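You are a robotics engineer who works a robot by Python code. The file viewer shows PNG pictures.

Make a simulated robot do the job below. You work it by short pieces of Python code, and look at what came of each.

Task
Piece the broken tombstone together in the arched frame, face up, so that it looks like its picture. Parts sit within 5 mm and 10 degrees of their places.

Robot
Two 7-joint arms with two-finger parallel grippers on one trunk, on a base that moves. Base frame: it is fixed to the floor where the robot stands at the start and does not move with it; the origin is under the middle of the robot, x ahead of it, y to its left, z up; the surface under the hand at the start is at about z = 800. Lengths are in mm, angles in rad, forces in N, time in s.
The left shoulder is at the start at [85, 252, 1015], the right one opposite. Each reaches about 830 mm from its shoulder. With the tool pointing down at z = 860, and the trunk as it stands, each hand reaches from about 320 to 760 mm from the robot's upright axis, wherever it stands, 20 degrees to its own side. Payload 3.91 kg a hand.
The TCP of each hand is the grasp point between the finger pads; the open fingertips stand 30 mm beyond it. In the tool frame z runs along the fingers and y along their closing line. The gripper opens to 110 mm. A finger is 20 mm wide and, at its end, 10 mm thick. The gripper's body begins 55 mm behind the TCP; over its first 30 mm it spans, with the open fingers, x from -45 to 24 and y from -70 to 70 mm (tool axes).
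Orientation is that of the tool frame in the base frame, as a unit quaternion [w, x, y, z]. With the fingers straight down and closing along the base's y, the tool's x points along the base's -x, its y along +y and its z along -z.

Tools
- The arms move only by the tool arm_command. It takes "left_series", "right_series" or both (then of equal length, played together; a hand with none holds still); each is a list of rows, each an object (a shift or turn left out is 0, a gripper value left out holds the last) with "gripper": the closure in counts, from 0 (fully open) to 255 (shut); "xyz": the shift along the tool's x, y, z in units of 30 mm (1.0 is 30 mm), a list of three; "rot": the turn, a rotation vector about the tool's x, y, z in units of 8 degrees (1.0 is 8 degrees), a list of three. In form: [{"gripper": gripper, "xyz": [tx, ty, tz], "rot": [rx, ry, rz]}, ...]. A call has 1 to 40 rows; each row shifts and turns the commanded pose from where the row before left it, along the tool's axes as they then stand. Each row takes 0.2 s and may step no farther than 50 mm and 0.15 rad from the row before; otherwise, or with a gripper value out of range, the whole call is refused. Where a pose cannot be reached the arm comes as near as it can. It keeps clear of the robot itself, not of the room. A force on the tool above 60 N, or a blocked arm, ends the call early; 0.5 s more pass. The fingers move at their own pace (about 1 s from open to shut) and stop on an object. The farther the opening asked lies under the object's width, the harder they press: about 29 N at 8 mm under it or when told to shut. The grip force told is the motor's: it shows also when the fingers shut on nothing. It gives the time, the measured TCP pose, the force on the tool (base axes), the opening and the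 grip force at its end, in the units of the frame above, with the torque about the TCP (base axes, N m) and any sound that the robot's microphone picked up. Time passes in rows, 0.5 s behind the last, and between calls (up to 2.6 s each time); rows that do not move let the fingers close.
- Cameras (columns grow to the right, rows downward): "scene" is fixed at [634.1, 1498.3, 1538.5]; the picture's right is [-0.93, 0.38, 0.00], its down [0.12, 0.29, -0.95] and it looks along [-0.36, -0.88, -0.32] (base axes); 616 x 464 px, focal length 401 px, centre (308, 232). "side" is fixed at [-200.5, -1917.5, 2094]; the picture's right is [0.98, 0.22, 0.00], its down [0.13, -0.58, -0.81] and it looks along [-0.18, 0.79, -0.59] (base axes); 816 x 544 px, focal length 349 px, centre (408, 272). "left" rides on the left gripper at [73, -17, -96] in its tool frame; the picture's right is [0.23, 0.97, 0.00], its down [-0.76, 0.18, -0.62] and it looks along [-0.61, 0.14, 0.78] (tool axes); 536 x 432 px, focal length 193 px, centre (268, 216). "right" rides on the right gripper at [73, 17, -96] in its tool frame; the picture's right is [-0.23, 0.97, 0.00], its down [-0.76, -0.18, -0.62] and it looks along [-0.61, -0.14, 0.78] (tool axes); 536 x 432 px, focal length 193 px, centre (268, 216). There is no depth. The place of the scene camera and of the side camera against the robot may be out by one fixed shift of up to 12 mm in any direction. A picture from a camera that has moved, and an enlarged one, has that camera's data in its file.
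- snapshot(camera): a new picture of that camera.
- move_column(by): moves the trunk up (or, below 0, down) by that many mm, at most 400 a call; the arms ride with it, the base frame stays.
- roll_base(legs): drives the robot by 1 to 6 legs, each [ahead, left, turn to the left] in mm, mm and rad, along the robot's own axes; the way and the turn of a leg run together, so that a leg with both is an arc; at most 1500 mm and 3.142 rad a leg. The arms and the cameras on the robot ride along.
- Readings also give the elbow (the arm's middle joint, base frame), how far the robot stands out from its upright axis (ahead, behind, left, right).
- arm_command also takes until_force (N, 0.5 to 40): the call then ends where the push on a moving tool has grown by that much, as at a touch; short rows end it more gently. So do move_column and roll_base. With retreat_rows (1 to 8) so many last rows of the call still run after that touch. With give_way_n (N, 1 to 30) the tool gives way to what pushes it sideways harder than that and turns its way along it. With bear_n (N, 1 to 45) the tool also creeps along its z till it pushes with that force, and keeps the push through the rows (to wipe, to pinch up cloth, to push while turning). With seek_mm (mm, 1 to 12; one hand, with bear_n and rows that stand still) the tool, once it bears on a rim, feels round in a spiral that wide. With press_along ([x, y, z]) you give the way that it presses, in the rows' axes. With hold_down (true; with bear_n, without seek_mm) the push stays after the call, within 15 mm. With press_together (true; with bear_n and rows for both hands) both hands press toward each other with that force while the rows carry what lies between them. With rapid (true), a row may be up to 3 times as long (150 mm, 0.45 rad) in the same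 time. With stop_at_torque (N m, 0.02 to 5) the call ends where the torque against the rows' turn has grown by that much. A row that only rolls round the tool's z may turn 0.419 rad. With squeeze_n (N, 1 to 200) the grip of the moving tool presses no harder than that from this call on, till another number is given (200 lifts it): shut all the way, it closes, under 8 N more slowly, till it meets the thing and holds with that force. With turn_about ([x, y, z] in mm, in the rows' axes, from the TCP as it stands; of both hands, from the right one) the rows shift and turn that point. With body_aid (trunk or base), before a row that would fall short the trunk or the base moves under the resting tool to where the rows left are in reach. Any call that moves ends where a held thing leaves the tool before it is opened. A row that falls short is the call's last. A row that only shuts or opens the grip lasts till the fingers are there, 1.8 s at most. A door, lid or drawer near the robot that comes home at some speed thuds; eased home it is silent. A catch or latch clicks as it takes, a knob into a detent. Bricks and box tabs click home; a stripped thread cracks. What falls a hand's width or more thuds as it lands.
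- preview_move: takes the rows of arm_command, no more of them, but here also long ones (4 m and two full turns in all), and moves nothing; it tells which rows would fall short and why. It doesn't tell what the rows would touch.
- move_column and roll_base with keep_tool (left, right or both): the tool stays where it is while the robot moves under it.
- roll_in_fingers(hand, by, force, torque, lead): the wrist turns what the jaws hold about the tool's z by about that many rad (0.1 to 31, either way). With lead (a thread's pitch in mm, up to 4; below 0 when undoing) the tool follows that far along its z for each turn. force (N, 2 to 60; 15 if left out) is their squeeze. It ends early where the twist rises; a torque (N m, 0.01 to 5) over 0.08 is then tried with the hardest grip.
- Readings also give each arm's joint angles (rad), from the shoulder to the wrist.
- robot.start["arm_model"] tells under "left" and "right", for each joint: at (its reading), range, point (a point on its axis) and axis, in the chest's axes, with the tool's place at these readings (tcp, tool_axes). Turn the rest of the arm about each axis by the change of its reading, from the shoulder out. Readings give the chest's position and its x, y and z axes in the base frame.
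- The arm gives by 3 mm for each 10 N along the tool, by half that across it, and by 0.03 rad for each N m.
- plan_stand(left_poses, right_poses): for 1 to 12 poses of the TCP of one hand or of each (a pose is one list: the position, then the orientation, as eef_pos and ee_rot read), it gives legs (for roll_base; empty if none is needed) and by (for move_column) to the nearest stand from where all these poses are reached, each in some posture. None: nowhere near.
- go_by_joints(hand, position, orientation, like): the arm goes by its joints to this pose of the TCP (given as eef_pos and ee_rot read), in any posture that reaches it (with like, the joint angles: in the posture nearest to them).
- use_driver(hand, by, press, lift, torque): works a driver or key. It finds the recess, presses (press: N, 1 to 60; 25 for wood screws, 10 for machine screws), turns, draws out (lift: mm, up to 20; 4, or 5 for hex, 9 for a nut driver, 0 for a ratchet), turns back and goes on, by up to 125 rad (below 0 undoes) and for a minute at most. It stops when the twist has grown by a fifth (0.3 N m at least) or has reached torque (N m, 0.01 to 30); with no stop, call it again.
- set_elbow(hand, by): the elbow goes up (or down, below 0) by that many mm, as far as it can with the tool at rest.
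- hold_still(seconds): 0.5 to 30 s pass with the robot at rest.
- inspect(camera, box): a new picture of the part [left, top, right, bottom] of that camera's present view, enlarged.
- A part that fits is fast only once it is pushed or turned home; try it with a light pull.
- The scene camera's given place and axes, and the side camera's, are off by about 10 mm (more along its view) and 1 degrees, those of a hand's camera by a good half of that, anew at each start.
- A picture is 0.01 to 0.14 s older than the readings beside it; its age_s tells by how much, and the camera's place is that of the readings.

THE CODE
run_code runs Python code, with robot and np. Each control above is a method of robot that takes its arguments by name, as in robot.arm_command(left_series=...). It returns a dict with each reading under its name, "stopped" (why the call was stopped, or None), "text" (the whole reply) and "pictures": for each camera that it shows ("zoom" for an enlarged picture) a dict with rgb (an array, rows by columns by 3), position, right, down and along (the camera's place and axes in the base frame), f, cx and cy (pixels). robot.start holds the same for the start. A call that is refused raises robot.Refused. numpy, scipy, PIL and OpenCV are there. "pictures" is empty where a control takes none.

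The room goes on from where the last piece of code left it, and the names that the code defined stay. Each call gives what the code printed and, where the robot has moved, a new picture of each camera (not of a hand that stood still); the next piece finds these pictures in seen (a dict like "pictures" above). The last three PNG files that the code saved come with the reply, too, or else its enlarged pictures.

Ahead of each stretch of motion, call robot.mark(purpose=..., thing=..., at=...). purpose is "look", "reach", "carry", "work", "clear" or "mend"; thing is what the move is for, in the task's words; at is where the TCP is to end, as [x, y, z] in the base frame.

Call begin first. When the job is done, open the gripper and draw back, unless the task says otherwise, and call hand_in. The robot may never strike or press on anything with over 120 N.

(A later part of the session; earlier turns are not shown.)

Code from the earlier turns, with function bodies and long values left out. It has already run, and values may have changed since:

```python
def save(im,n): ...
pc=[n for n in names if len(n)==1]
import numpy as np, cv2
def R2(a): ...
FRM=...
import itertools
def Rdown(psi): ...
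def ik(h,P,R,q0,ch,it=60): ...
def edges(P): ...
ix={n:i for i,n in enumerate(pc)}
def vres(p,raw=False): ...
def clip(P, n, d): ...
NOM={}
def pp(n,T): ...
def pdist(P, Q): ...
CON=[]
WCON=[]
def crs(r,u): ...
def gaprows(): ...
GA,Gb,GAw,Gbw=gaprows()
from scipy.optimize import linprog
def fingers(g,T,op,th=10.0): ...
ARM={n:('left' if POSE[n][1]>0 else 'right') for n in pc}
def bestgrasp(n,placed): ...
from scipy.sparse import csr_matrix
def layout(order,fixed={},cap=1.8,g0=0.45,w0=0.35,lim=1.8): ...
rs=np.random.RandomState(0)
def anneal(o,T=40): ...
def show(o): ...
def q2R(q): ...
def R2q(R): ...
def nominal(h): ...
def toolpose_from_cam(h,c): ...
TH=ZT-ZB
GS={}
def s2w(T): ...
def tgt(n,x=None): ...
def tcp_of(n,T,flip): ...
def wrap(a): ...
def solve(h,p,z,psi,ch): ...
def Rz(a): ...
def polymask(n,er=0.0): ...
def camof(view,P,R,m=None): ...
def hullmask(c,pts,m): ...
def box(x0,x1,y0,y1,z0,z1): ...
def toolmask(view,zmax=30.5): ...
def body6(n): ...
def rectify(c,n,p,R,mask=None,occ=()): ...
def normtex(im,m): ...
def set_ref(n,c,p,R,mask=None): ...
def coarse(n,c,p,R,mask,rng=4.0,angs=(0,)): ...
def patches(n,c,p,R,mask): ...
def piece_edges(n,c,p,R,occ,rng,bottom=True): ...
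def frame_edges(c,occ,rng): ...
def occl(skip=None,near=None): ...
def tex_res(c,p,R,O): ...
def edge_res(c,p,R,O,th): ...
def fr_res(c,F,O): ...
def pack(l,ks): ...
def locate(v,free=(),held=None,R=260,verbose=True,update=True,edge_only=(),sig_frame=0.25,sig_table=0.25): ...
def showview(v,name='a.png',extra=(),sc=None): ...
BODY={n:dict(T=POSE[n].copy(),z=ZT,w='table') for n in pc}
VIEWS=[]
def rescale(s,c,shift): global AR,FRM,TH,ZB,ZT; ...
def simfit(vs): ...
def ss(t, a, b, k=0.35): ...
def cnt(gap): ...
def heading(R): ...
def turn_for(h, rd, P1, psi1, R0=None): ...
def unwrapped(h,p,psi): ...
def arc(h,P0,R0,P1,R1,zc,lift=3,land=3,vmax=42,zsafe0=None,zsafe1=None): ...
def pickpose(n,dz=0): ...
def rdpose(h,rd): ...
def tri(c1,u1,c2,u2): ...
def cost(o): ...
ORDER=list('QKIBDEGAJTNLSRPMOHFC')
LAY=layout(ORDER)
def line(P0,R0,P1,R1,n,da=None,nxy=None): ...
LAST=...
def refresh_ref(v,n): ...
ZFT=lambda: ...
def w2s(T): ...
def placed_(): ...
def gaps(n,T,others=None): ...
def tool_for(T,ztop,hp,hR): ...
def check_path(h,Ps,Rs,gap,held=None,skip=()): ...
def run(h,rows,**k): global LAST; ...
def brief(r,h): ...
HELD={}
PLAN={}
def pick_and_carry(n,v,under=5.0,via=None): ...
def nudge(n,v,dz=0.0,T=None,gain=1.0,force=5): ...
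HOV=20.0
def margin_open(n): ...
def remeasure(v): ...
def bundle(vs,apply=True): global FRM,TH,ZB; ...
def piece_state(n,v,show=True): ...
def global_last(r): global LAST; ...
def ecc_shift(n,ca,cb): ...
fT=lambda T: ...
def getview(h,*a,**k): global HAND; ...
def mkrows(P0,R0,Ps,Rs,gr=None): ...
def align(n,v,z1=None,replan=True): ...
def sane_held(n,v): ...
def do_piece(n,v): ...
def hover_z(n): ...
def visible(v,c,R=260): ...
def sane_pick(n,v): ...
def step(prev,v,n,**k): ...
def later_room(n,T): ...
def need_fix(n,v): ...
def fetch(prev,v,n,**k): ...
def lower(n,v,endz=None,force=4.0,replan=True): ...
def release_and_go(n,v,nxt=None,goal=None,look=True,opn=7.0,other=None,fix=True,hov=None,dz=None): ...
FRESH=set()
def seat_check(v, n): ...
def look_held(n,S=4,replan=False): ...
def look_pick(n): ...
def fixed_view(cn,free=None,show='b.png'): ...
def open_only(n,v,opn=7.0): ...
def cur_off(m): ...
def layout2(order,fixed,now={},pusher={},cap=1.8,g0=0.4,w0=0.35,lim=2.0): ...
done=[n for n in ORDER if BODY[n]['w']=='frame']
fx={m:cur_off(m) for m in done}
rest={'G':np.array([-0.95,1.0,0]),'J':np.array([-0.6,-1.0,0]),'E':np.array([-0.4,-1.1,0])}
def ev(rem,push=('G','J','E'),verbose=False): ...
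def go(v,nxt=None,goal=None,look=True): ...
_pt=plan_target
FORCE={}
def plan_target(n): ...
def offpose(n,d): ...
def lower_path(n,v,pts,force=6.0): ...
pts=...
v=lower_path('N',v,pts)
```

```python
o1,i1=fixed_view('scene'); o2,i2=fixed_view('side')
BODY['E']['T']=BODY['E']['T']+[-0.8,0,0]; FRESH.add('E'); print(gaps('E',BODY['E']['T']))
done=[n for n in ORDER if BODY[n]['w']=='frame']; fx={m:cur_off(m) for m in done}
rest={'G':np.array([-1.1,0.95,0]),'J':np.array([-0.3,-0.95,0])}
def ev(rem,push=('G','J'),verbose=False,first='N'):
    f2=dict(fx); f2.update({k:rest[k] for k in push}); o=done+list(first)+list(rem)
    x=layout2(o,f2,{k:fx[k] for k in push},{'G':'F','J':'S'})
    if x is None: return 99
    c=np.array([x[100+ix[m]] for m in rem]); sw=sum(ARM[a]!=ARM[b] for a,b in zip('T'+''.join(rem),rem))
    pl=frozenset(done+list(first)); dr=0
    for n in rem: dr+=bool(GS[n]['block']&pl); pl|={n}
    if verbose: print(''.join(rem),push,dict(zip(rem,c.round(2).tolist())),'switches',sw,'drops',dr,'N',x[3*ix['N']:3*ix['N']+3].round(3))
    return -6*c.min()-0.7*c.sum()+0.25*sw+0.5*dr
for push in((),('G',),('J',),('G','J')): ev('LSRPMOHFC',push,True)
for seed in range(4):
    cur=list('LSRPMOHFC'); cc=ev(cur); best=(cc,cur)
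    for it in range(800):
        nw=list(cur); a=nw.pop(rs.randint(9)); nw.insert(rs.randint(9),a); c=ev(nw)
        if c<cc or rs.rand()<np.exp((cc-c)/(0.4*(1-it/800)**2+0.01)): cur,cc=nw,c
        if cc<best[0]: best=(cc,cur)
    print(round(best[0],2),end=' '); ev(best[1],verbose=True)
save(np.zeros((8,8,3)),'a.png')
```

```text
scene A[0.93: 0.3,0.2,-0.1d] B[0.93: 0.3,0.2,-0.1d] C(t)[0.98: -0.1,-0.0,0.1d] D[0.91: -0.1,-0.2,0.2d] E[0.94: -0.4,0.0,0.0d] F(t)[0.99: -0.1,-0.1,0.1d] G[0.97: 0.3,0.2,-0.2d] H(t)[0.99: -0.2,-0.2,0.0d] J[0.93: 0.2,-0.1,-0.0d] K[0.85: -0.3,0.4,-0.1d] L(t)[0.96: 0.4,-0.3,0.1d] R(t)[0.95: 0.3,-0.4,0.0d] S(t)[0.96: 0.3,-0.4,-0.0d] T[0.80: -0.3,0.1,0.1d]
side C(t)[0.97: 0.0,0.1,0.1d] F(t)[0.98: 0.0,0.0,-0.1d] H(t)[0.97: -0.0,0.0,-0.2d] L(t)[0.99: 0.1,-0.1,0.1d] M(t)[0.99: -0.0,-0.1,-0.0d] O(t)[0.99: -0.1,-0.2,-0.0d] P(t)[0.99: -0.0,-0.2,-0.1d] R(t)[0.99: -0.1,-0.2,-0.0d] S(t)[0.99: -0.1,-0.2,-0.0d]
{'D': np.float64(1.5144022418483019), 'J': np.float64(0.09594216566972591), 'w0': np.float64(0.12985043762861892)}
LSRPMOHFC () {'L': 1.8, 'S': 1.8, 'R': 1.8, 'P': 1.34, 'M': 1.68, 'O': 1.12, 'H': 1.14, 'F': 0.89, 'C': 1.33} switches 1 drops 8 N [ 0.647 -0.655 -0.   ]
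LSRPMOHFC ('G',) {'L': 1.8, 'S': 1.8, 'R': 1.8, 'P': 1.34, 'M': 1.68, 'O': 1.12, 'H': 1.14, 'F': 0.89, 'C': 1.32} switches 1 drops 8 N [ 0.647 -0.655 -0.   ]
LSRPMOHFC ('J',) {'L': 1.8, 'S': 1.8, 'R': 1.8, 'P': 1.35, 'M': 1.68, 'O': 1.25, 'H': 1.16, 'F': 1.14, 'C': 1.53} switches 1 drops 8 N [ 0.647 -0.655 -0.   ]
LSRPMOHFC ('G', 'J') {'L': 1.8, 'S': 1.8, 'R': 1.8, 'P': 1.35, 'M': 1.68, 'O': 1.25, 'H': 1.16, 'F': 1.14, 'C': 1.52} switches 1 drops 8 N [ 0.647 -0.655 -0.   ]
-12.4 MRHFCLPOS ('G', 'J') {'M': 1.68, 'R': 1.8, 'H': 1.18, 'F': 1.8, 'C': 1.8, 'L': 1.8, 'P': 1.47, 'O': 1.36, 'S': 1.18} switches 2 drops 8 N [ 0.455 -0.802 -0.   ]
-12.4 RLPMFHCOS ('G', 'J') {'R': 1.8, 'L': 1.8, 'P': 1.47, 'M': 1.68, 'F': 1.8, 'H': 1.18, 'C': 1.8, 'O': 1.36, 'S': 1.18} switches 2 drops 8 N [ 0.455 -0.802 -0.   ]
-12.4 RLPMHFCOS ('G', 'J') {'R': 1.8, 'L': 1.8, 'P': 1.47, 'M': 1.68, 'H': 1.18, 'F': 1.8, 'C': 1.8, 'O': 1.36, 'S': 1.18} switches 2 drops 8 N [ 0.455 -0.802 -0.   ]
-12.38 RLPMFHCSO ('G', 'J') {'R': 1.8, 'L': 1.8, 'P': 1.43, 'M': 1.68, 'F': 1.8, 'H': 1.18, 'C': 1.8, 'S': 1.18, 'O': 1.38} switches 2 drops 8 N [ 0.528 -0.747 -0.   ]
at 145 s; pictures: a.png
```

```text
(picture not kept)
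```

```python
FORCE.clear(); PUSH={'J':('S',np.array([-0.3,-0.95,0]))}
def layout(order,fixed={},cap=1.8,g0=0.45,w0=0.35,lim=1.8):
    f2=dict(fixed); now={}; pu={}
    for k,(p_,r_) in PUSH.items():
        if BODY[p_]['w']!='frame' and p_ not in fixed: now[k]=fixed[k]; f2[k]=r_; pu[k]=p_
    return layout2(order,f2,now,pu,cap,g0,w0,lim)
PLAN['N']=(offpose('N',np.array([0.55,-0.65])),np.zeros(2)); v['endz']=0.6
v=fetch('N',v,'L',fix=True)
v=lower('L',v)
```

```text
as it is 1.99 off its place 1.13 eased 2.59 {'C': (0.9, 1.69), 'F': (0.75, 1.21), 'H': (1.16, 1.25), 'M': (1.68, 1.68), 'O': (1.1, 1.25), 'P': (1.75, 1.39), 'R': (1.76, 1.76), 'S': (1.52, 1.77)}
easing by [ 1.53 -0.06  0.  ] -0.09
room (9.1, 'finger', 'N', 0) drift while low 0.0 rows 11
t 148.2 stopped None right [691.1, -339.5, 875.3] F [0.9, 0.4, 0.6] gap 59.9 grip 0.0 q [2.3, 0.4, -1.7, 1.0, -1.4, 1.6, 0.1]
tool [ 690.65 -339.49  873.97] vs reading [ 1.82 -0.15 -0.44] mrad [ 2.8 -2.7 -0.5] lean [-5.2  1.3]
 fit Jt:19/0.01 Lt:32/0.01 Le:7/0.04 Mt:3/0.03 Me:3/0.07 Nt:26/0.00 Pe:3/0.05 fr:11/0.14
 moved J(-0.02,-0.28,-0.11d) L(-0.50,-0.49,-0.08d) M(-0.30,-0.25,-0.34d) N(-0.08,-0.60,0.11d)
edges L {0: (0.06, -0.02), 1: (0.07, -0.03), 3: (0.0, -0.0), 4: (-0.17, 0.1), 5: (0.08, -0.05), 6: (-0.01, 0.02)} swell 0.01 d [-0.012  0.134 -0.001]
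to the grasp [ -0.   -0.3 -20.6] -0.1
target L off its place [ 0.66 -0.64] -0.0 entry offset [-1.7  3.1] room 1.86 least later room 1.09 g0 0.45
off by [ -0.   -0.3 -20.6] room down (51.3, 'finger', 'M', 0) room on the way (6.9, 'piece', 'N', 11) rows 12
t 150.0 stopped None right [690.5, -340.0, 855.2] F [0.3, -0.4, 0.0] gap 47.2 grip 14.1 q [2.3, 0.5, -1.7, 1.0, -1.4, 1.5, 0.1]
t 152.8 stopped None right [640.0, -122.9, 889.0] F [0.3, 0.4, -1.0] gap 47.1 grip 13.8 q [2.3, 0.1, -1.6, 1.0, -1.4, 1.6, -0.3]
held coarse 0.95 [0. 0. 0.]
held L n 23 rms 0.028 shift [-0.47  0.04  0.67] turn [ 0.09 -0.03  0.03]
tool [ 640.66 -120.9   888.72] vs reading [0.7  0.35 0.53] mrad [-0.4 -2.   2.2] lean [-3.7 -1.4]
 fit At:22/0.00 Bt:23/0.01 Dt:1/0.01 Et:3/0.02 Gt:18/0.00 It:23/0.02 Jt:4/0.00 Kt:14/0.02 Nt:15/0.00 Tt:20/0.01 fr:18/0.12
 moved E(0.36,0.07,-0.06d) N(0.02,-0.27,0.11d)
 seated N: dz 0.09 tilt 0.1 marks 15
piece: bottom over floor 26.57 lean [5.3 1.4] off target [-1.4   2.33] 0.26 depth in grip 7.33 gaps {'N': 1.6, 'w3': 3.79, 'w4': 2.74, 'w5': 2.51, 'w6': 2.21, 'w7': 1.84, 'w8': 5.68}
target L off its place [ 0.51 -0.83] -0.0 entry offset [-1.5  3.1] room 1.84 least later room 1.17 g0 0.45
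fingers over [] end height 0.6 fingers over the rim 5.41
heights [24.9 23.2 21.5 19.7 15.7 11.7  9.5  7.3  3.3  1.7  0.6] slide [0.   0.   0.   0.   0.   0.   0.   0.06 0.91 1.   1.  ]
t 155.5 stopped None right [642.0, -124.7, 864.1] F [-2.1, 1.3, 0.1] gap 47.1 grip 14.3 q [2.3, 0.1, -1.6, 1.0, -1.5, 1.6, -0.3]
held coarse 0.94 [0. 0. 0.]
held L n 23 rms 0.028 shift [-0.01 -0.02  0.01] turn [-0.03  0.02 -0.01]
tool [ 642.22 -123.4   863.43] vs reading [1.16 1.53 1.05] mrad [ 0.6 -1.6  1.6] lean [3.4 6.1]
 fit At:22/0.00 Bt:23/0.01 Gt:17/0.01 It:15/0.02 Kt:12/0.02 Nt:14/0.00 Tt:20/0.02 fr:15/0.09
 moved 
piece: bottom over floor 1.22 lean [-2.4 -6.2] off target [0.41 0.21] -0.05 depth in grip 7.32 gaps {'N': 1.12, 'w3': 1.07, 'w4': 0.17, 'w5': 0.17, 'w6': 0.25, 'w7': 0.41, 'w8': 4.96}
asked [  1.17  -2.56 -25.96] error [0.4  0.07 0.67]
at 156 s; pictures: scene, right, side, a.png
```

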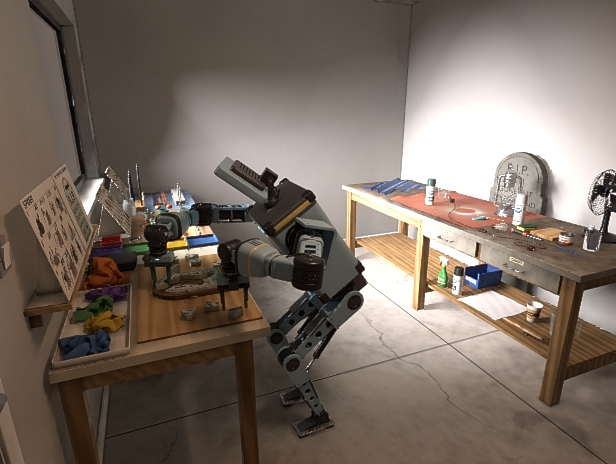

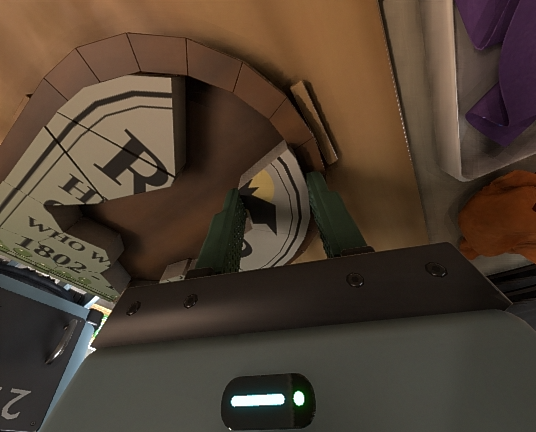

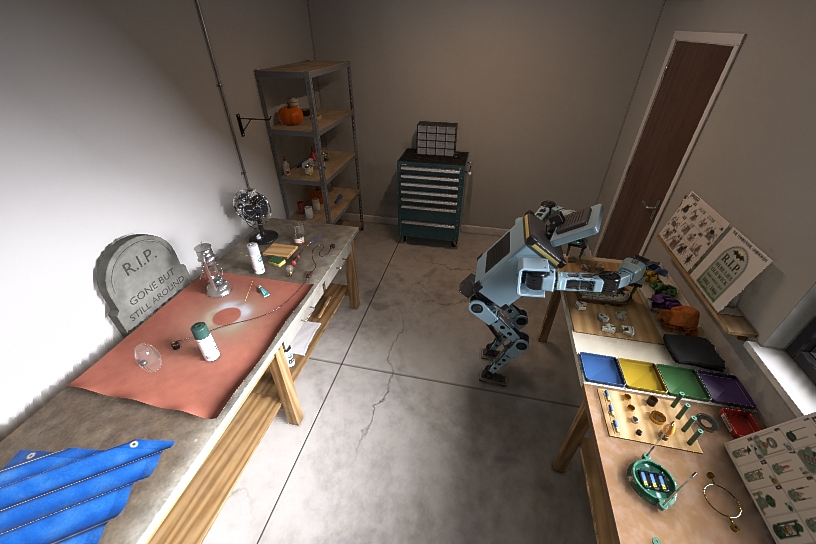

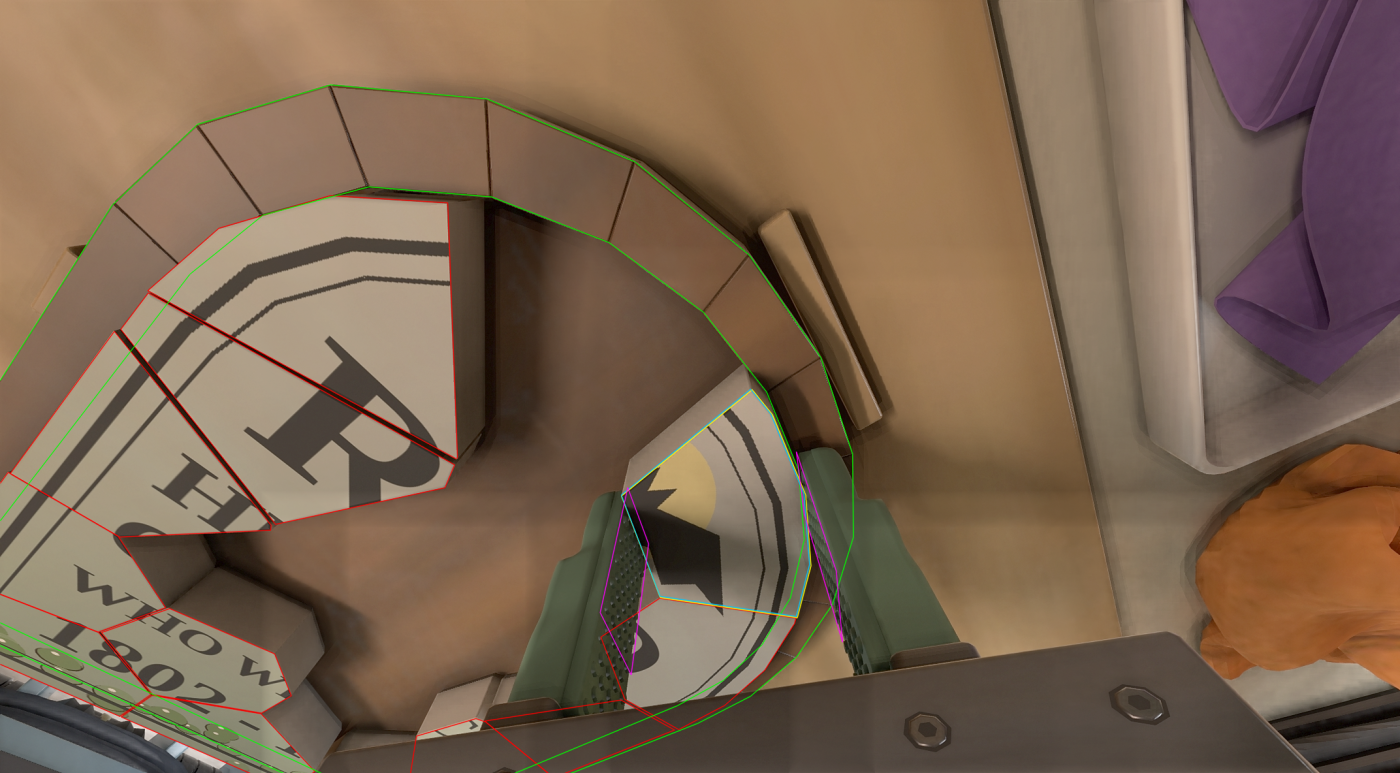

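```python
def plan_target(n):
    global LAY
    if n in FORCE: return FORCE[n]
    fx={m:cur_off(m) for m in placed_()}
    for g0,w0,lim in((0.4,0.35,1.9),(0.3,0.3,2.1),(0.2,0.2,2.3),(0.1,0.1,2.5),(0,0,3),(-0.2,-0.1,3),(-0.5,-0.3,3)):
        x=layout(ORDER,fx,g0=g0,w0=w0,lim=lim)
        if x is not None: break
    LAY=x; T=tgt(n); xx=x[:60].copy()
    for m in fx: xx[3*ix[m]:3*ix[m]+3]=fx[m]
    G0=[]
    for k,(a,b,rn,rm,u,g) in enumerate(CON):
        if n in(a,b) and BODY[b if a==n else a]['w']=='frame': G0.append((g+GA[k]@xx,R2(FRM[2])@u*(-1 if a==n else 1)))
    for k,(a,r_,u,g) in enumerate(WCON):
        if a==n: G0.append((g+GAw[k]@xx,-R2(FRM[2])@u))
    gv=np.array([a for a,_ in G0]); gn=np.array([b for _,b in G0])
    D=np.array(list(itertools.product(np.arange(-5,5.01,0.05),repeat=2))); nr=np.linalg.norm(D,axis=1); D=D[nr<=5]; nr=nr[nr<=5]
    G=gv+D@gn.T; c=G.min(1); soft=-np.log(np.exp(-G*6).sum(1))/6; k=np.argmax(np.minimum(0.7*c+0.3*soft,2.1)-0.07*nr); d=D[k]
    print('target',n,'off its place',x[3*ix[n]:3*ix[n]+2].round(2),np.degrees(x[3*ix[n]+2]).round(2),'entry offset',d.round(1),'room',round(min(gaps(n,T+np.r_[d,0]).values()),2),'later',{m:round(float(x[100+ix[m]]),2) for m in pc if m not in fx and m!=n},'g0',g0)
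    return T,d
v=fetch('L',v,'S')
```

```text
as it is 2.5 off its place 1.12 eased 2.49 {'F': (1.27, 1.26), 'H': (1.27, 1.29), 'M': (1.68, 1.68), 'O': (1.37, 1.26), 'P': (1.38, 1.44), 'R': (1.76, 1.76)}
room (10.6, 'finger', 'L', 0) drift while low 0.0 rows 16
t 159.4 stopped None right [502.2, -430.0, 875.8] F [0.1, -0.6, 0.2] gap 62.9 grip 0.0 q [2.4, 1.1, -1.7, 2.0, -1.5, 1.6, 0.2]
tool [ 503.13 -428.93  876.04] vs reading [ 0.55  0.11 -0.85] mrad [ 1.2 -2.4 -0.8] lean [ 3.5 -9.3]
 fit Ot:15/0.03 Oe:8/0.07 Pt:30/0.02 Pe:5/0.06 Rt:24/0.02 Re:9/0.08 St:20/0.03 Se:6/0.06
 moved S(0.03,-0.06,-0.08d)
edges S {1: (0.06, -0.08), 4: (-0.04, 0.06), 5: (0.02, 0.01)} swell 0.01 d [-0.105  0.051 -0.006]
to the grasp [ -0.3  -0.2 -21.1] -0.47
target S off its place [ 0.52 -1.53] -0.0 entry offset [-0.2  3.8] room 2.17 later {'C': 1.65, 'F': 1.19, 'H': 1.21, 'M': 1.68, 'O': 1.36, 'P': 1.38, 'R': 1.8} g0 0.4
off by [ -0.3  -0.2 -21.1] room down (17.7, 'finger', 'R', 4) room on the way (6.8, 'piece', 'E', 13) rows 14
t 161.3 stopped None right [500.5, -429.5, 853.4] F [-0.1, -0.7, -0.7] gap 50.1 grip 14.2 q [2.3, 1.1, -1.7, 2.0, -1.5, 1.6, 0.2]
t 164.4 stopped None right [555.7, -150.1, 891.6] F [0.9, -0.1, -1.1] gap 50.1 grip 14.5 q [2.4, 0.3, -1.7, 1.5, -1.4, 1.5, 0.6]
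held coarse 0.8 [ 0.5 -0.3  0. ]
held S n 21 rms 0.071 shift [ 0.66 -0.04 -0.42] turn [-0.18  0.09 -0.1 ]
tool [ 556.93 -149.07  891.69] vs reading [-0.47  0.44  0.78] mrad [-0.2 -2.4  1.5] lean [1.6 5.6]
 fit At:19/0.00 Bt:23/0.00 Dt:1/0.04 Et:26/0.01 Gt:18/0.01 It:3/0.00 Jt:8/0.00 Kt:14/0.01 Lt:25/0.01 Mt:22/0.01 Me:7/0.11 Nt:25/0.01 Qt:34/0.01 Tt:19/0.01 fr:14/0.04
 moved E(0.18,0.01,-0.10d) L(-0.11,0.16,0.13d) Q(-0.24,-0.11,0.05d)
 seated E: dz -0.01 tilt 0.0 marks 26
 seated L: dz -0.06 tilt 0.3 marks 25
piece: bottom over floor 29.14 lean [-4.6 -3.8] off target [1.15 4.08] 0.11 depth in grip 6.92 gaps {'E': 3.35, 'J': 3.97, 'N': 1.08}
at 164 s; pictures: scene, right, side, a.png
```

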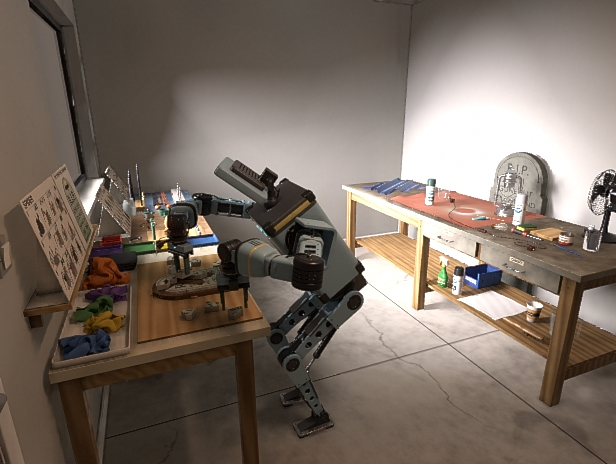

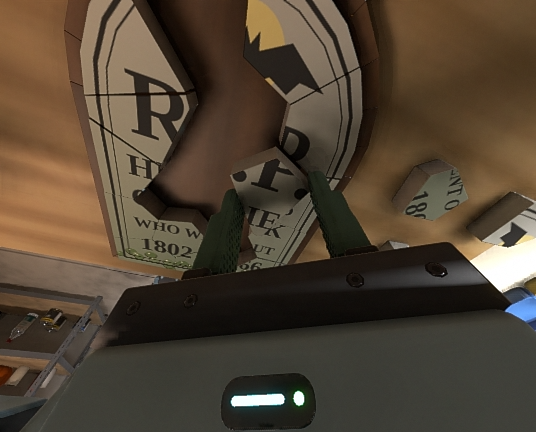

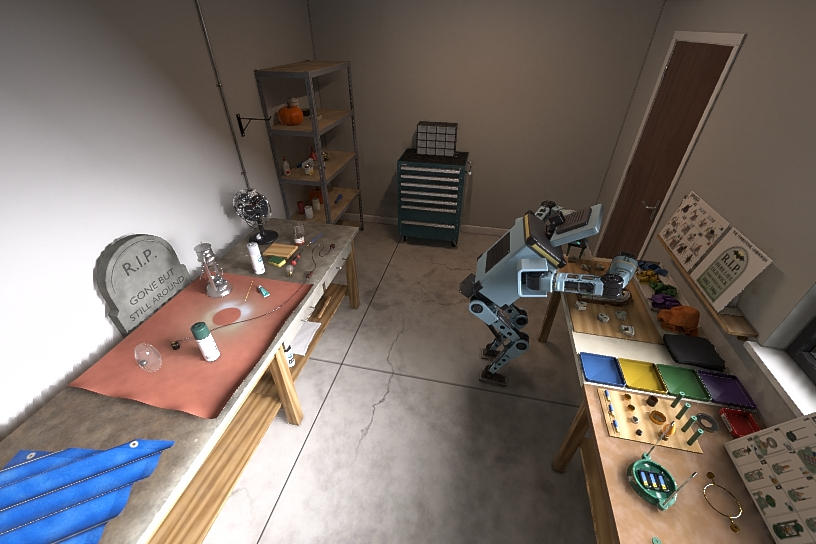

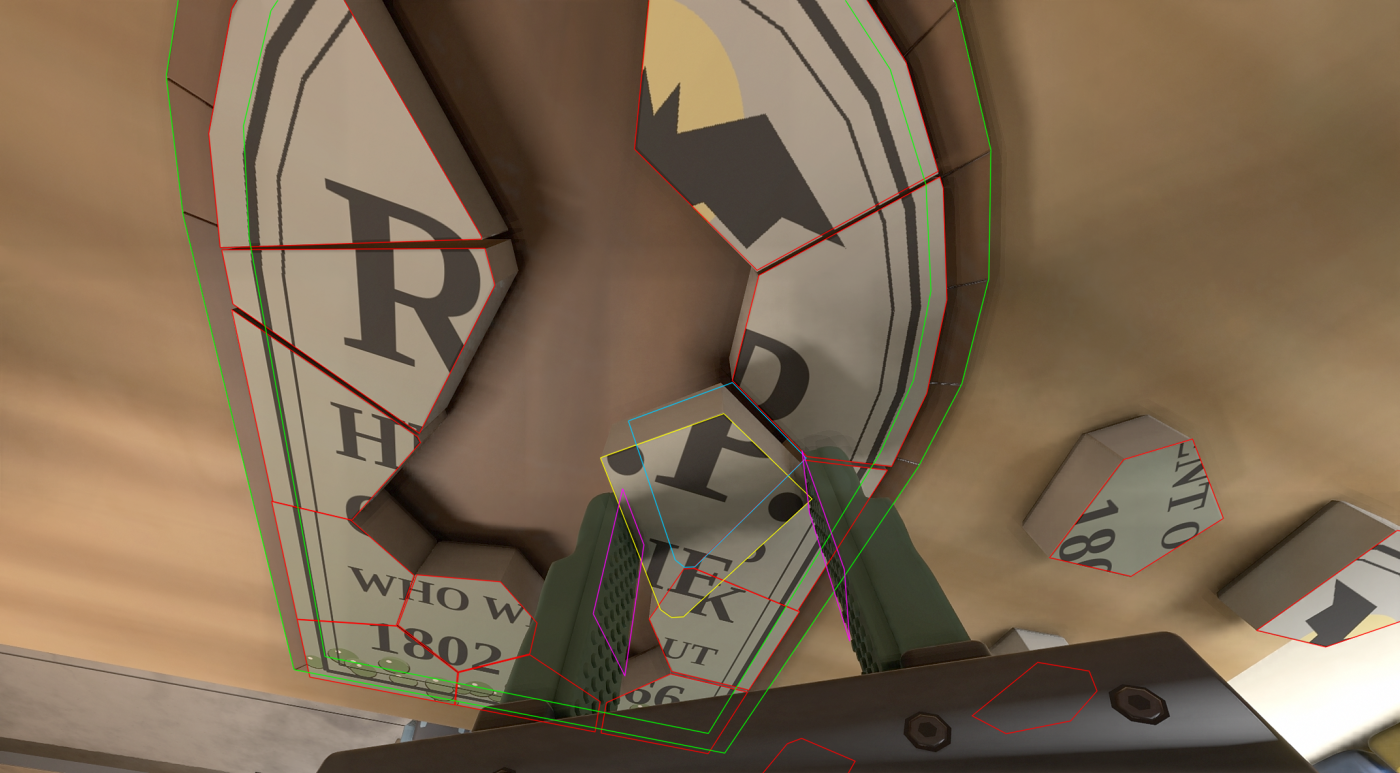

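```python
PLAN['S']=plan_target('S'); d0=cur=w2s(PLAN['S'][0]+np.r_[PLAN['S'][1],0])[:2]-NOM['S']; d1=w2s(PLAN['S'][0])[:2]-NOM['S']+[-0.1,-0.5]
ez=30-v['held'][1][2]+1.9
pts=[(z,*d0) for z in(26.5,23.2,21.5,19.7,16.0)]+[(12.8,*(d0+0.25*(d1-d0))),(10.6,*(d0+0.55*(d1-d0))),(ez+0.4,*(d0+0.85*(d1-d0))),(ez,*d1)]
v=lower_path('S',v,pts)
for n in 'JEN': print(n,cur_off(n)[:2].round(2),np.degrees(cur_off(n)[2]).round(2),{k:round(float(x),2) for k,x in gaps(n,BODY[n]['T']).items()})
PUSH.clear(); need_fix('S',v)
```

```text
target S off its place [ 0.51 -1.53] -0.0 entry offset [-0.1  4. ] room 2.18 later {'C': 1.67, 'F': 1.17, 'H': 1.19, 'M': 1.68, 'O': 1.27, 'P': 1.3, 'R': 1.8} g0 0.4
finger room (2.0, 'finger', 'N', 7)
t 166.5 stopped None right [553.1, -153.8, 871.7] F [-0.7, 1.3, 2.0] gap 50.1 grip 14.7 q [2.3, 0.3, -1.7, 1.6, -1.4, 1.5, 0.7]
held coarse 0.82 [0. 0. 0.]
held S n 21 rms 0.058 shift [ 0.06  0.01 -0.1 ] turn [-0.1   0.04  0.01]
tool [ 554.83 -153.33  871.6 ] vs reading [ 1.05 -0.27  1.43] mrad [ 0.2 -1.4  0.9] lean [ 1.1 -1.9]
 fit At:17/0.00 Bt:23/0.01 Et:19/0.01 Gt:17/0.00 Jt:11/0.00 Kt:14/0.01 Lt:22/0.01 Mt:22/0.02 Me:7/0.10 Nt:24/0.00 Qt:33/0.01 Tt:19/0.01 fr:13/0.02
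 moved J(-0.26,-0.78,0.12d) M(-0.10,-0.24,0.02d)
piece: bottom over floor 9.12 lean [-5.7  4.7] off target [-0.91 -0.33] 0.15 depth in grip 7.03 gaps {'E': -0.08, 'J': -0.01, 'N': 1.07}
error [-0.96  0.24  0.22]
J [-0.57 -1.13] 0.03 {'E': -0.09, 'N': 1.66, 'w0': 0.19, 'w1': 0.29}
E [ 0.09 -1.24] -0.17 {'D': 1.48, 'J': -0.09, 'w0': 0.03}
N [ 0.43 -1.06] 0.1 {'J': 1.66, 'L': 1.2, 'w0': 0.31, 'w1': 0.16, 'w2': 0.13, 'w3': 0.19, 'w4': 0.33}
as it is 2.34 off its place 1.89 eased 2.2 {'C': (1.66, 1.74), 'F': (1.33, 1.18), 'H': (1.3, 1.27), 'M': (1.65, 1.65), 'O': (1.33, 1.24), 'P': (1.33, 1.33), 'R': (1.76, 1.76)}
at 167 s; pictures: scene, right, side, a.png
```

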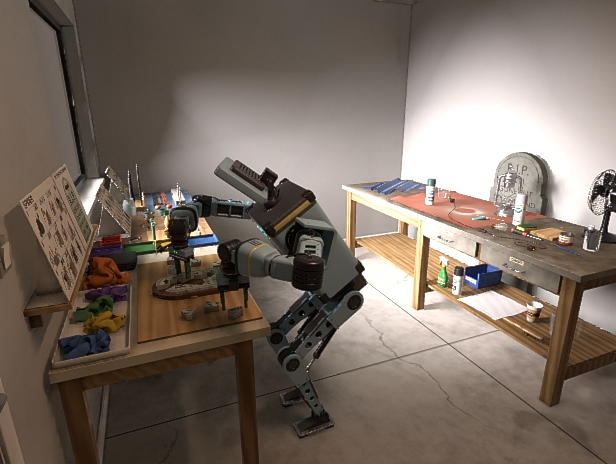

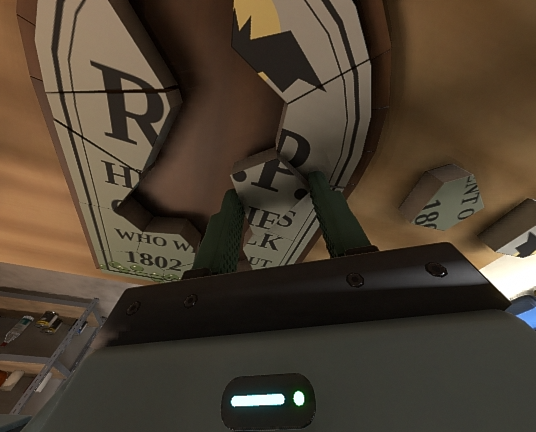

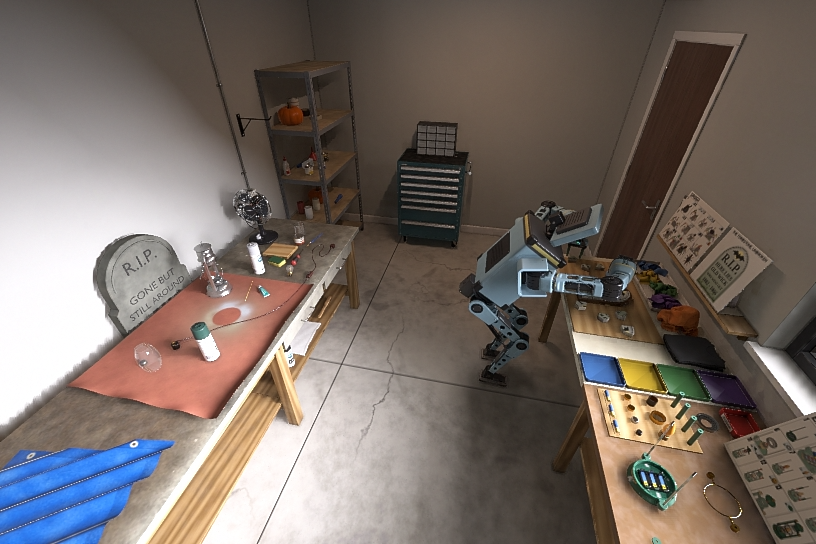

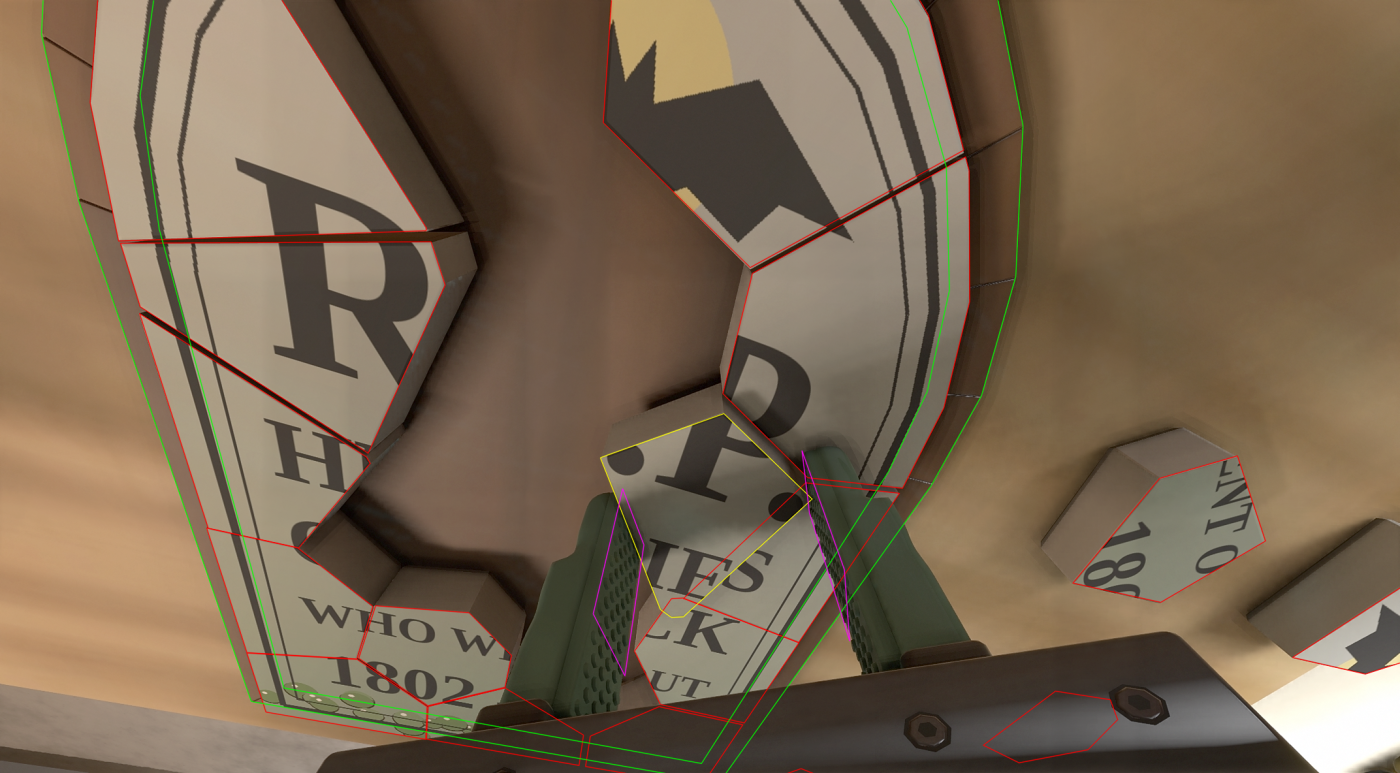

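```python
def seated_ok(v,n):
    O=v['OT'].get(n); assert O is not None and len(O['x'])>=8, 'seated piece not matched'
    s=seat_check(v,n).split(); assert abs(float(s[2]))<0.9 and float(s[4])<1.5, 'not flat'
def next_piece(prev,v,n):
    v=open_only(prev,v); globals()['v']=v; seated_ok(v,prev)
    v=go(v,n); globals()['v']=v; sane_pick(n,v)
    v=pick_and_carry(n,v); globals()['v']=v; sane_held(n,v); return v
def insert(n,v,need=0.75):
    PLAN[n]=plan_target(n); room=min(gaps(n,PLAN[n][0]+np.r_[PLAN[n][1],0]).values())
    if room<1.9:
        v=align(n,v,replan=False); globals()['v']=v
        PLAN[n]=plan_target(n); assert min(gaps(n,PLAN[n][0]+np.r_[PLAN[n][1],0]).values())>need
        assert v['piece'][1]-TH-ZFT()>0.15
    return lower(n,v,replan=False)
v=next_piece('S',v,'R')
v=insert('R',v); need_fix('R',v)
```

```text
t 167.2 stopped None right [553.0, -154.2, 871.8] F [-0.1, 1.2, 2.9] gap 57.2 grip 0.0 q [2.3, 0.3, -1.7, 1.6, -1.4, 1.5, 0.7]
tool [ 554.82 -153.52  871.72] vs reading [1.5  1.22 1.48] mrad [-1.3 -1.4  1.8] lean [-5.1 -0. ]
 fit At:17/0.00 Bt:23/0.01 Et:21/0.01 Gt:18/0.01 Jt:15/0.01 Kt:14/0.01 Lt:22/0.01 Mt:22/0.02 Me:7/0.11 Nt:24/0.00 Qt:33/0.01 St:21/0.02 Tt:16/0.01 fr:12/0.02
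 moved E(-0.26,0.05,0.19d) M(-0.07,-0.25,0.02d) N(-1.49,2.16,-0.24d) S(-0.85,1.14,-0.24d)
hand moved [-0.   -0.19  0.12]
S: dz -0.23 tilt 0.1 marks 21
gaps {'E': -0.11, 'J': 0.89, 'N': 0.07}
t 169.8 stopped None right [481.5, -350.9, 875.2] F [0.1, 0.3, 0.0] gap 62.0 grip 0.0 q [2.4, 0.9, -1.7, 2.1, -1.4, 1.5, 1.1]
tool [ 482.14 -349.92  874.56] vs reading [ 0.08 -1.18  1.2 ] mrad [-1.4 -2.2  1.2] lean [-0.9  0. ]
 fit Dt:38/0.02 Et:33/0.01 Jt:20/0.00 Mt:16/0.04 Me:4/0.07 Ot:2/0.01 Oe:1/0.01 Rt:24/0.02 Re:8/0.12 St:6/0.02 fr:7/0.05
 moved D(-0.23,-0.23,-0.02d) M(-0.08,-0.27,-0.01d) R(-0.11,-0.27,-0.02d)
edges R {0: (0.0, -0.11), 1: (0.12, -0.02), 2: (-0.04, -0.0), 3: (-0.06, 0.03), 4: (0.03, 0.01), 5: (-0.05, 0.12)} swell -0.0 d [-0.123  0.157 -0.   ]
to the grasp [ -1.2   0.7 -19.7] -0.29
target R off its place [-1.    0.48] -0.0 entry offset [ 3. -4.] room 2.18 later {'C': 1.13, 'F': 0.88, 'H': 1.04, 'M': 1.6, 'O': 0.28, 'P': 1.32} g0 0.2
off by [ -1.2   0.7 -19.7] room down (67.3, 'finger', 'O', 2) room on the way (6.8, 'piece', 'B', 13) rows 14
t 171.9 stopped None right [479.9, -349.3, 855.7] F [-0.5, -0.3, -0.6] gap 49.2 grip 14.1 q [2.4, 0.9, -1.8, 2.1, -1.5, 1.5, 1.1]
t 175.0 stopped None right [498.2, -70.2, 889.5] F [0.4, 0.5, 0.6] gap 49.2 grip 14.4 q [2.4, 0.1, -1.7, 1.6, -1.3, 1.5, 2.0]
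held coarse 0.98 [0. 0. 0.]
held R n 24 rms 0.024 shift [ 0.06 -0.06 -0.15] turn [0.14 0.06 0.08]
tool [500.3  -70.85 889.27] vs reading [ 1.77 -1.61  0.87] mrad [-1.7 -2.7  1.8] lean [ 3.3 -1.2]
 fit At:22/0.00 Bt:14/0.01 Dt:40/0.02 Et:33/0.01 Ft:3/0.05 Fe:4/0.08 Gt:17/0.00 It:14/0.01 Kt:9/0.00 Qt:25/0.01 St:14/0.01 Tt:4/0.04 fr:15/0.02
 moved F(-0.14,0.07,-0.46d)
piece: bottom over floor 26.45 lean [-5.4 -0.5] off target [ 3.34 -2.51] 0.08 depth in grip 6.65 gaps {'B': 0.81, 'G': 2.65, 'K': 5.38, 'T': 2.85}
target R off its place [-1.02  0.55] -0.0 entry offset [ 3. -4.] room 2.19 later {'C': 1.19, 'F': 0.92, 'H': 1.07, 'M': 1.63, 'O': 0.29, 'P': 1.3} g0 0.2
fingers over ['B', 'T'] end height 8.44 fingers over the rim 13.91
heights [24.8 23.2 21.5 19.7 15.7 11.7  9.7  8.4] slide [0.   0.   0.   0.   0.16 0.67 0.8  0.8 ]
t 176.9 stopped None right [494.9, -69.3, 872.1] F [1.1, -0.5, -0.6] gap 49.2 grip 13.5 q [2.4, 0.1, -1.7, 1.6, -1.3, 1.4, 2.0]
held coarse 0.99 [0. 0. 0.]
held R n 24 rms 0.032 shift [-0. -0.  0.] turn [-0.04  0.03 -0.03]
tool [497.6  -69.49 872.02] vs reading [ 1.96 -1.57  0.58] mrad [-1.6 -2.6  0.2] lean [-3.7 -3.8]
 fit At:22/0.00 Bt:11/0.00 Dt:38/0.02 Et:33/0.01 Fe:1/0.05 Gt:17/0.00 It:15/0.01 Kt:14/0.01 Qt:10/0.01 St:12/0.01 Tt:6/0.02 fr:11/0.02
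 moved 
piece: bottom over floor 9.15 lean [1.6 3.1] off target [ 0.49 -1.32] -0.18 depth in grip 6.65 gaps {'B': 1.07, 'G': 3.09, 'K': 2.32, 'T': 0.42}
asked [ -2.63   1.81 -17.97] error [-0.07 -0.45  0.72]
as it is -9 off its place 0.95 eased -9 {}
at 177 s; pictures: scene, right, side, a.png
```

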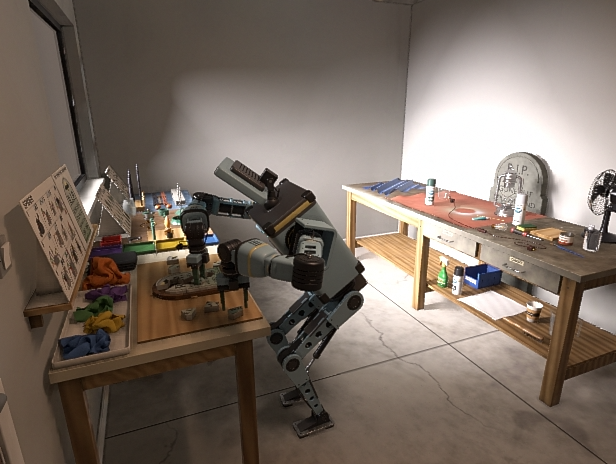

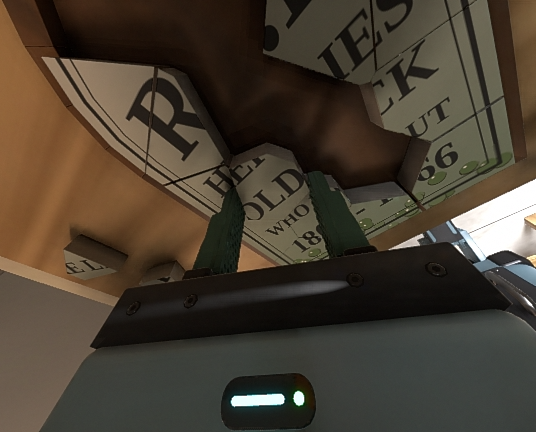

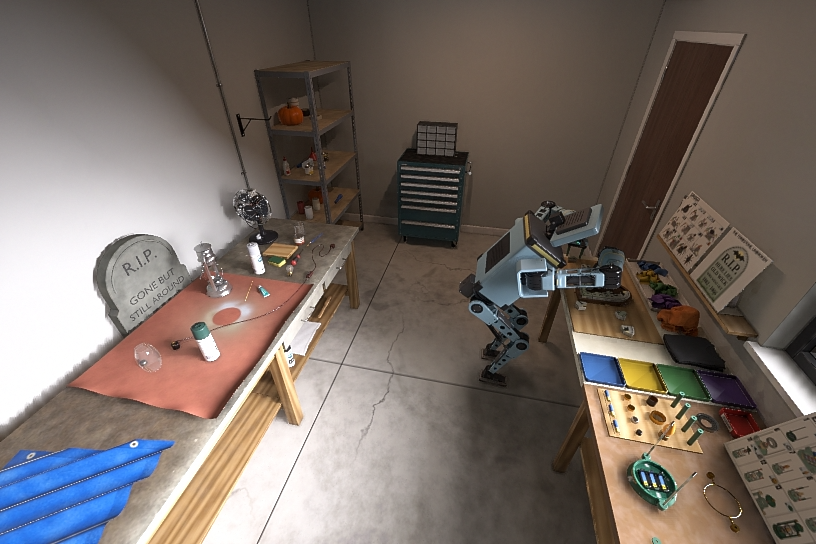

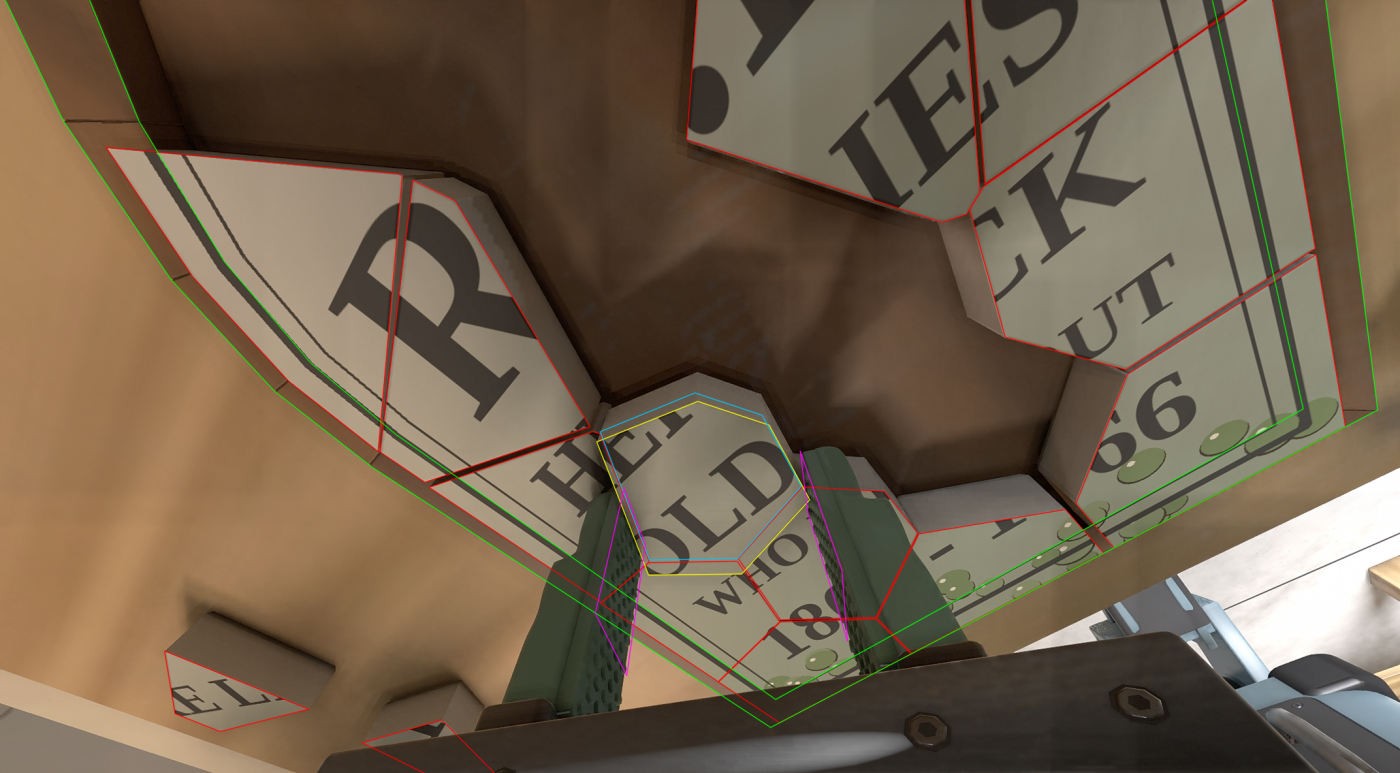

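```python
PUSH={'S':('P',np.array([-0.4,-1.8,0])),'N':('P',np.array([0.1,-1.05,0]))}
PLAN['R']=plan_target('R'); print(cur_off('N'),cur_off('S'))
CLR=3.1
def open_only(n,v,opn=7.0,fix=False):
    h=ARM[n]; _,hp,hR=v['held']; T=v['piece'][0].copy(); e=PLAN[n][0]-T; e[2]=wrap(e[2]); e=e if fix else e*0
    zb=v['piece'][1]-TH-FRM[7]; clr=zb-(30-hp[2]); dz=CLR-clr
    if not(dz>0.35 or dz<-1.2 or e.any()): dz=0
    pre=[]
    if e.any() or dz:
        assert np.linalg.norm(e[:2])<5.5 and abs(dz)<3; p=v['P']+v['R']@hp
        for k in((0.45,1,1) if np.linalg.norm(e[:2])>1.6 else (1,1)):
            R=Rz(e[2]*k)@v['R']; pre.append((p+[e[0]*k,e[1]*k,dz]-R@hp,R))
        print('easing by',e.round(2),round(dz,2))
    rows=(mkrows(v['P'],v['R'],[a for a,_ in pre],[b for _,b in pre]) if pre else [])+[dict(gripper=cnt(v['gap']+opn))]
    robot.mark(purpose='clear',thing='tombstone piece in the frame',at=[float(x) for x in v['P']+[0,0,25]])
    r=run(h,rows); BODY[n]=dict(T=T+e,z=ZFT(),w='frame'); HELD.pop(h,None)
    v2=getview(h,LAST,S=4); locate(v2,free=[n],R=230,sig_frame=0.6); VIEWS.append(v2); showview(v2)
    print('hand moved',(v2['P']-v['P']).round(2),'tips over tops',round(v2['P'][2]-30-ZFT(),2)); 
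    if n in v2['OT']: print(seat_check(v2,n))
    print('off',cur_off(n).round(2),'gaps',{k:round(float(x),2) for k,x in gaps(n,BODY[n]['T']).items()}); return v2
v=open_only('R',v,fix=True); seated_ok(v,'R')
```

```text
target R off its place [-0.72  0.21] 0.07 entry offset [ 2.7 -3.6] room 2.19 later {'C': 1.62, 'F': 1.34, 'H': 1.28, 'M': 1.64, 'O': 1.32, 'P': 1.29} g0 0.4
[-1.01995713  1.12249361 -0.00254595] [-1.0821019  -0.68681305 -0.00197328]
easing by [-0.18  0.98  0.  ] 0.6
t 177.8 stopped None right [497.5, -67.8, 873.1] F [-0.5, -0.2, 0.6] gap 56.1 grip 0.2 q [2.4, 0.1, -1.7, 1.6, -1.3, 1.4, 2.0]
tool [497.98 -68.18 872.69] vs reading [ 0.48 -0.33  0.94] mrad [-1.6 -1.6  1.3] lean [-5.1 -3.9]
 fit At:23/0.01 Bt:13/0.01 Dt:38/0.02 Et:33/0.01 Fe:2/0.01 Gt:18/0.00 It:11/0.01 Kt:13/0.01 Qt:13/0.02 Rt:24/0.01 St:12/0.01 Tt:10/0.01 fr:12/0.02
 moved B(0.21,0.31,-0.08d) R(0.27,0.13,0.23d)
hand moved [0.38 1.31 0.67] tips over tops 3.2
R: dz -0.04 tilt 0.1 marks 24
off [-0.45  0.33  0.01] gaps {'B': 0.42, 'G': 1.91, 'K': 1.52, 'T': 0.4}
at 178 s; pictures: scene, right, side, a.png
```

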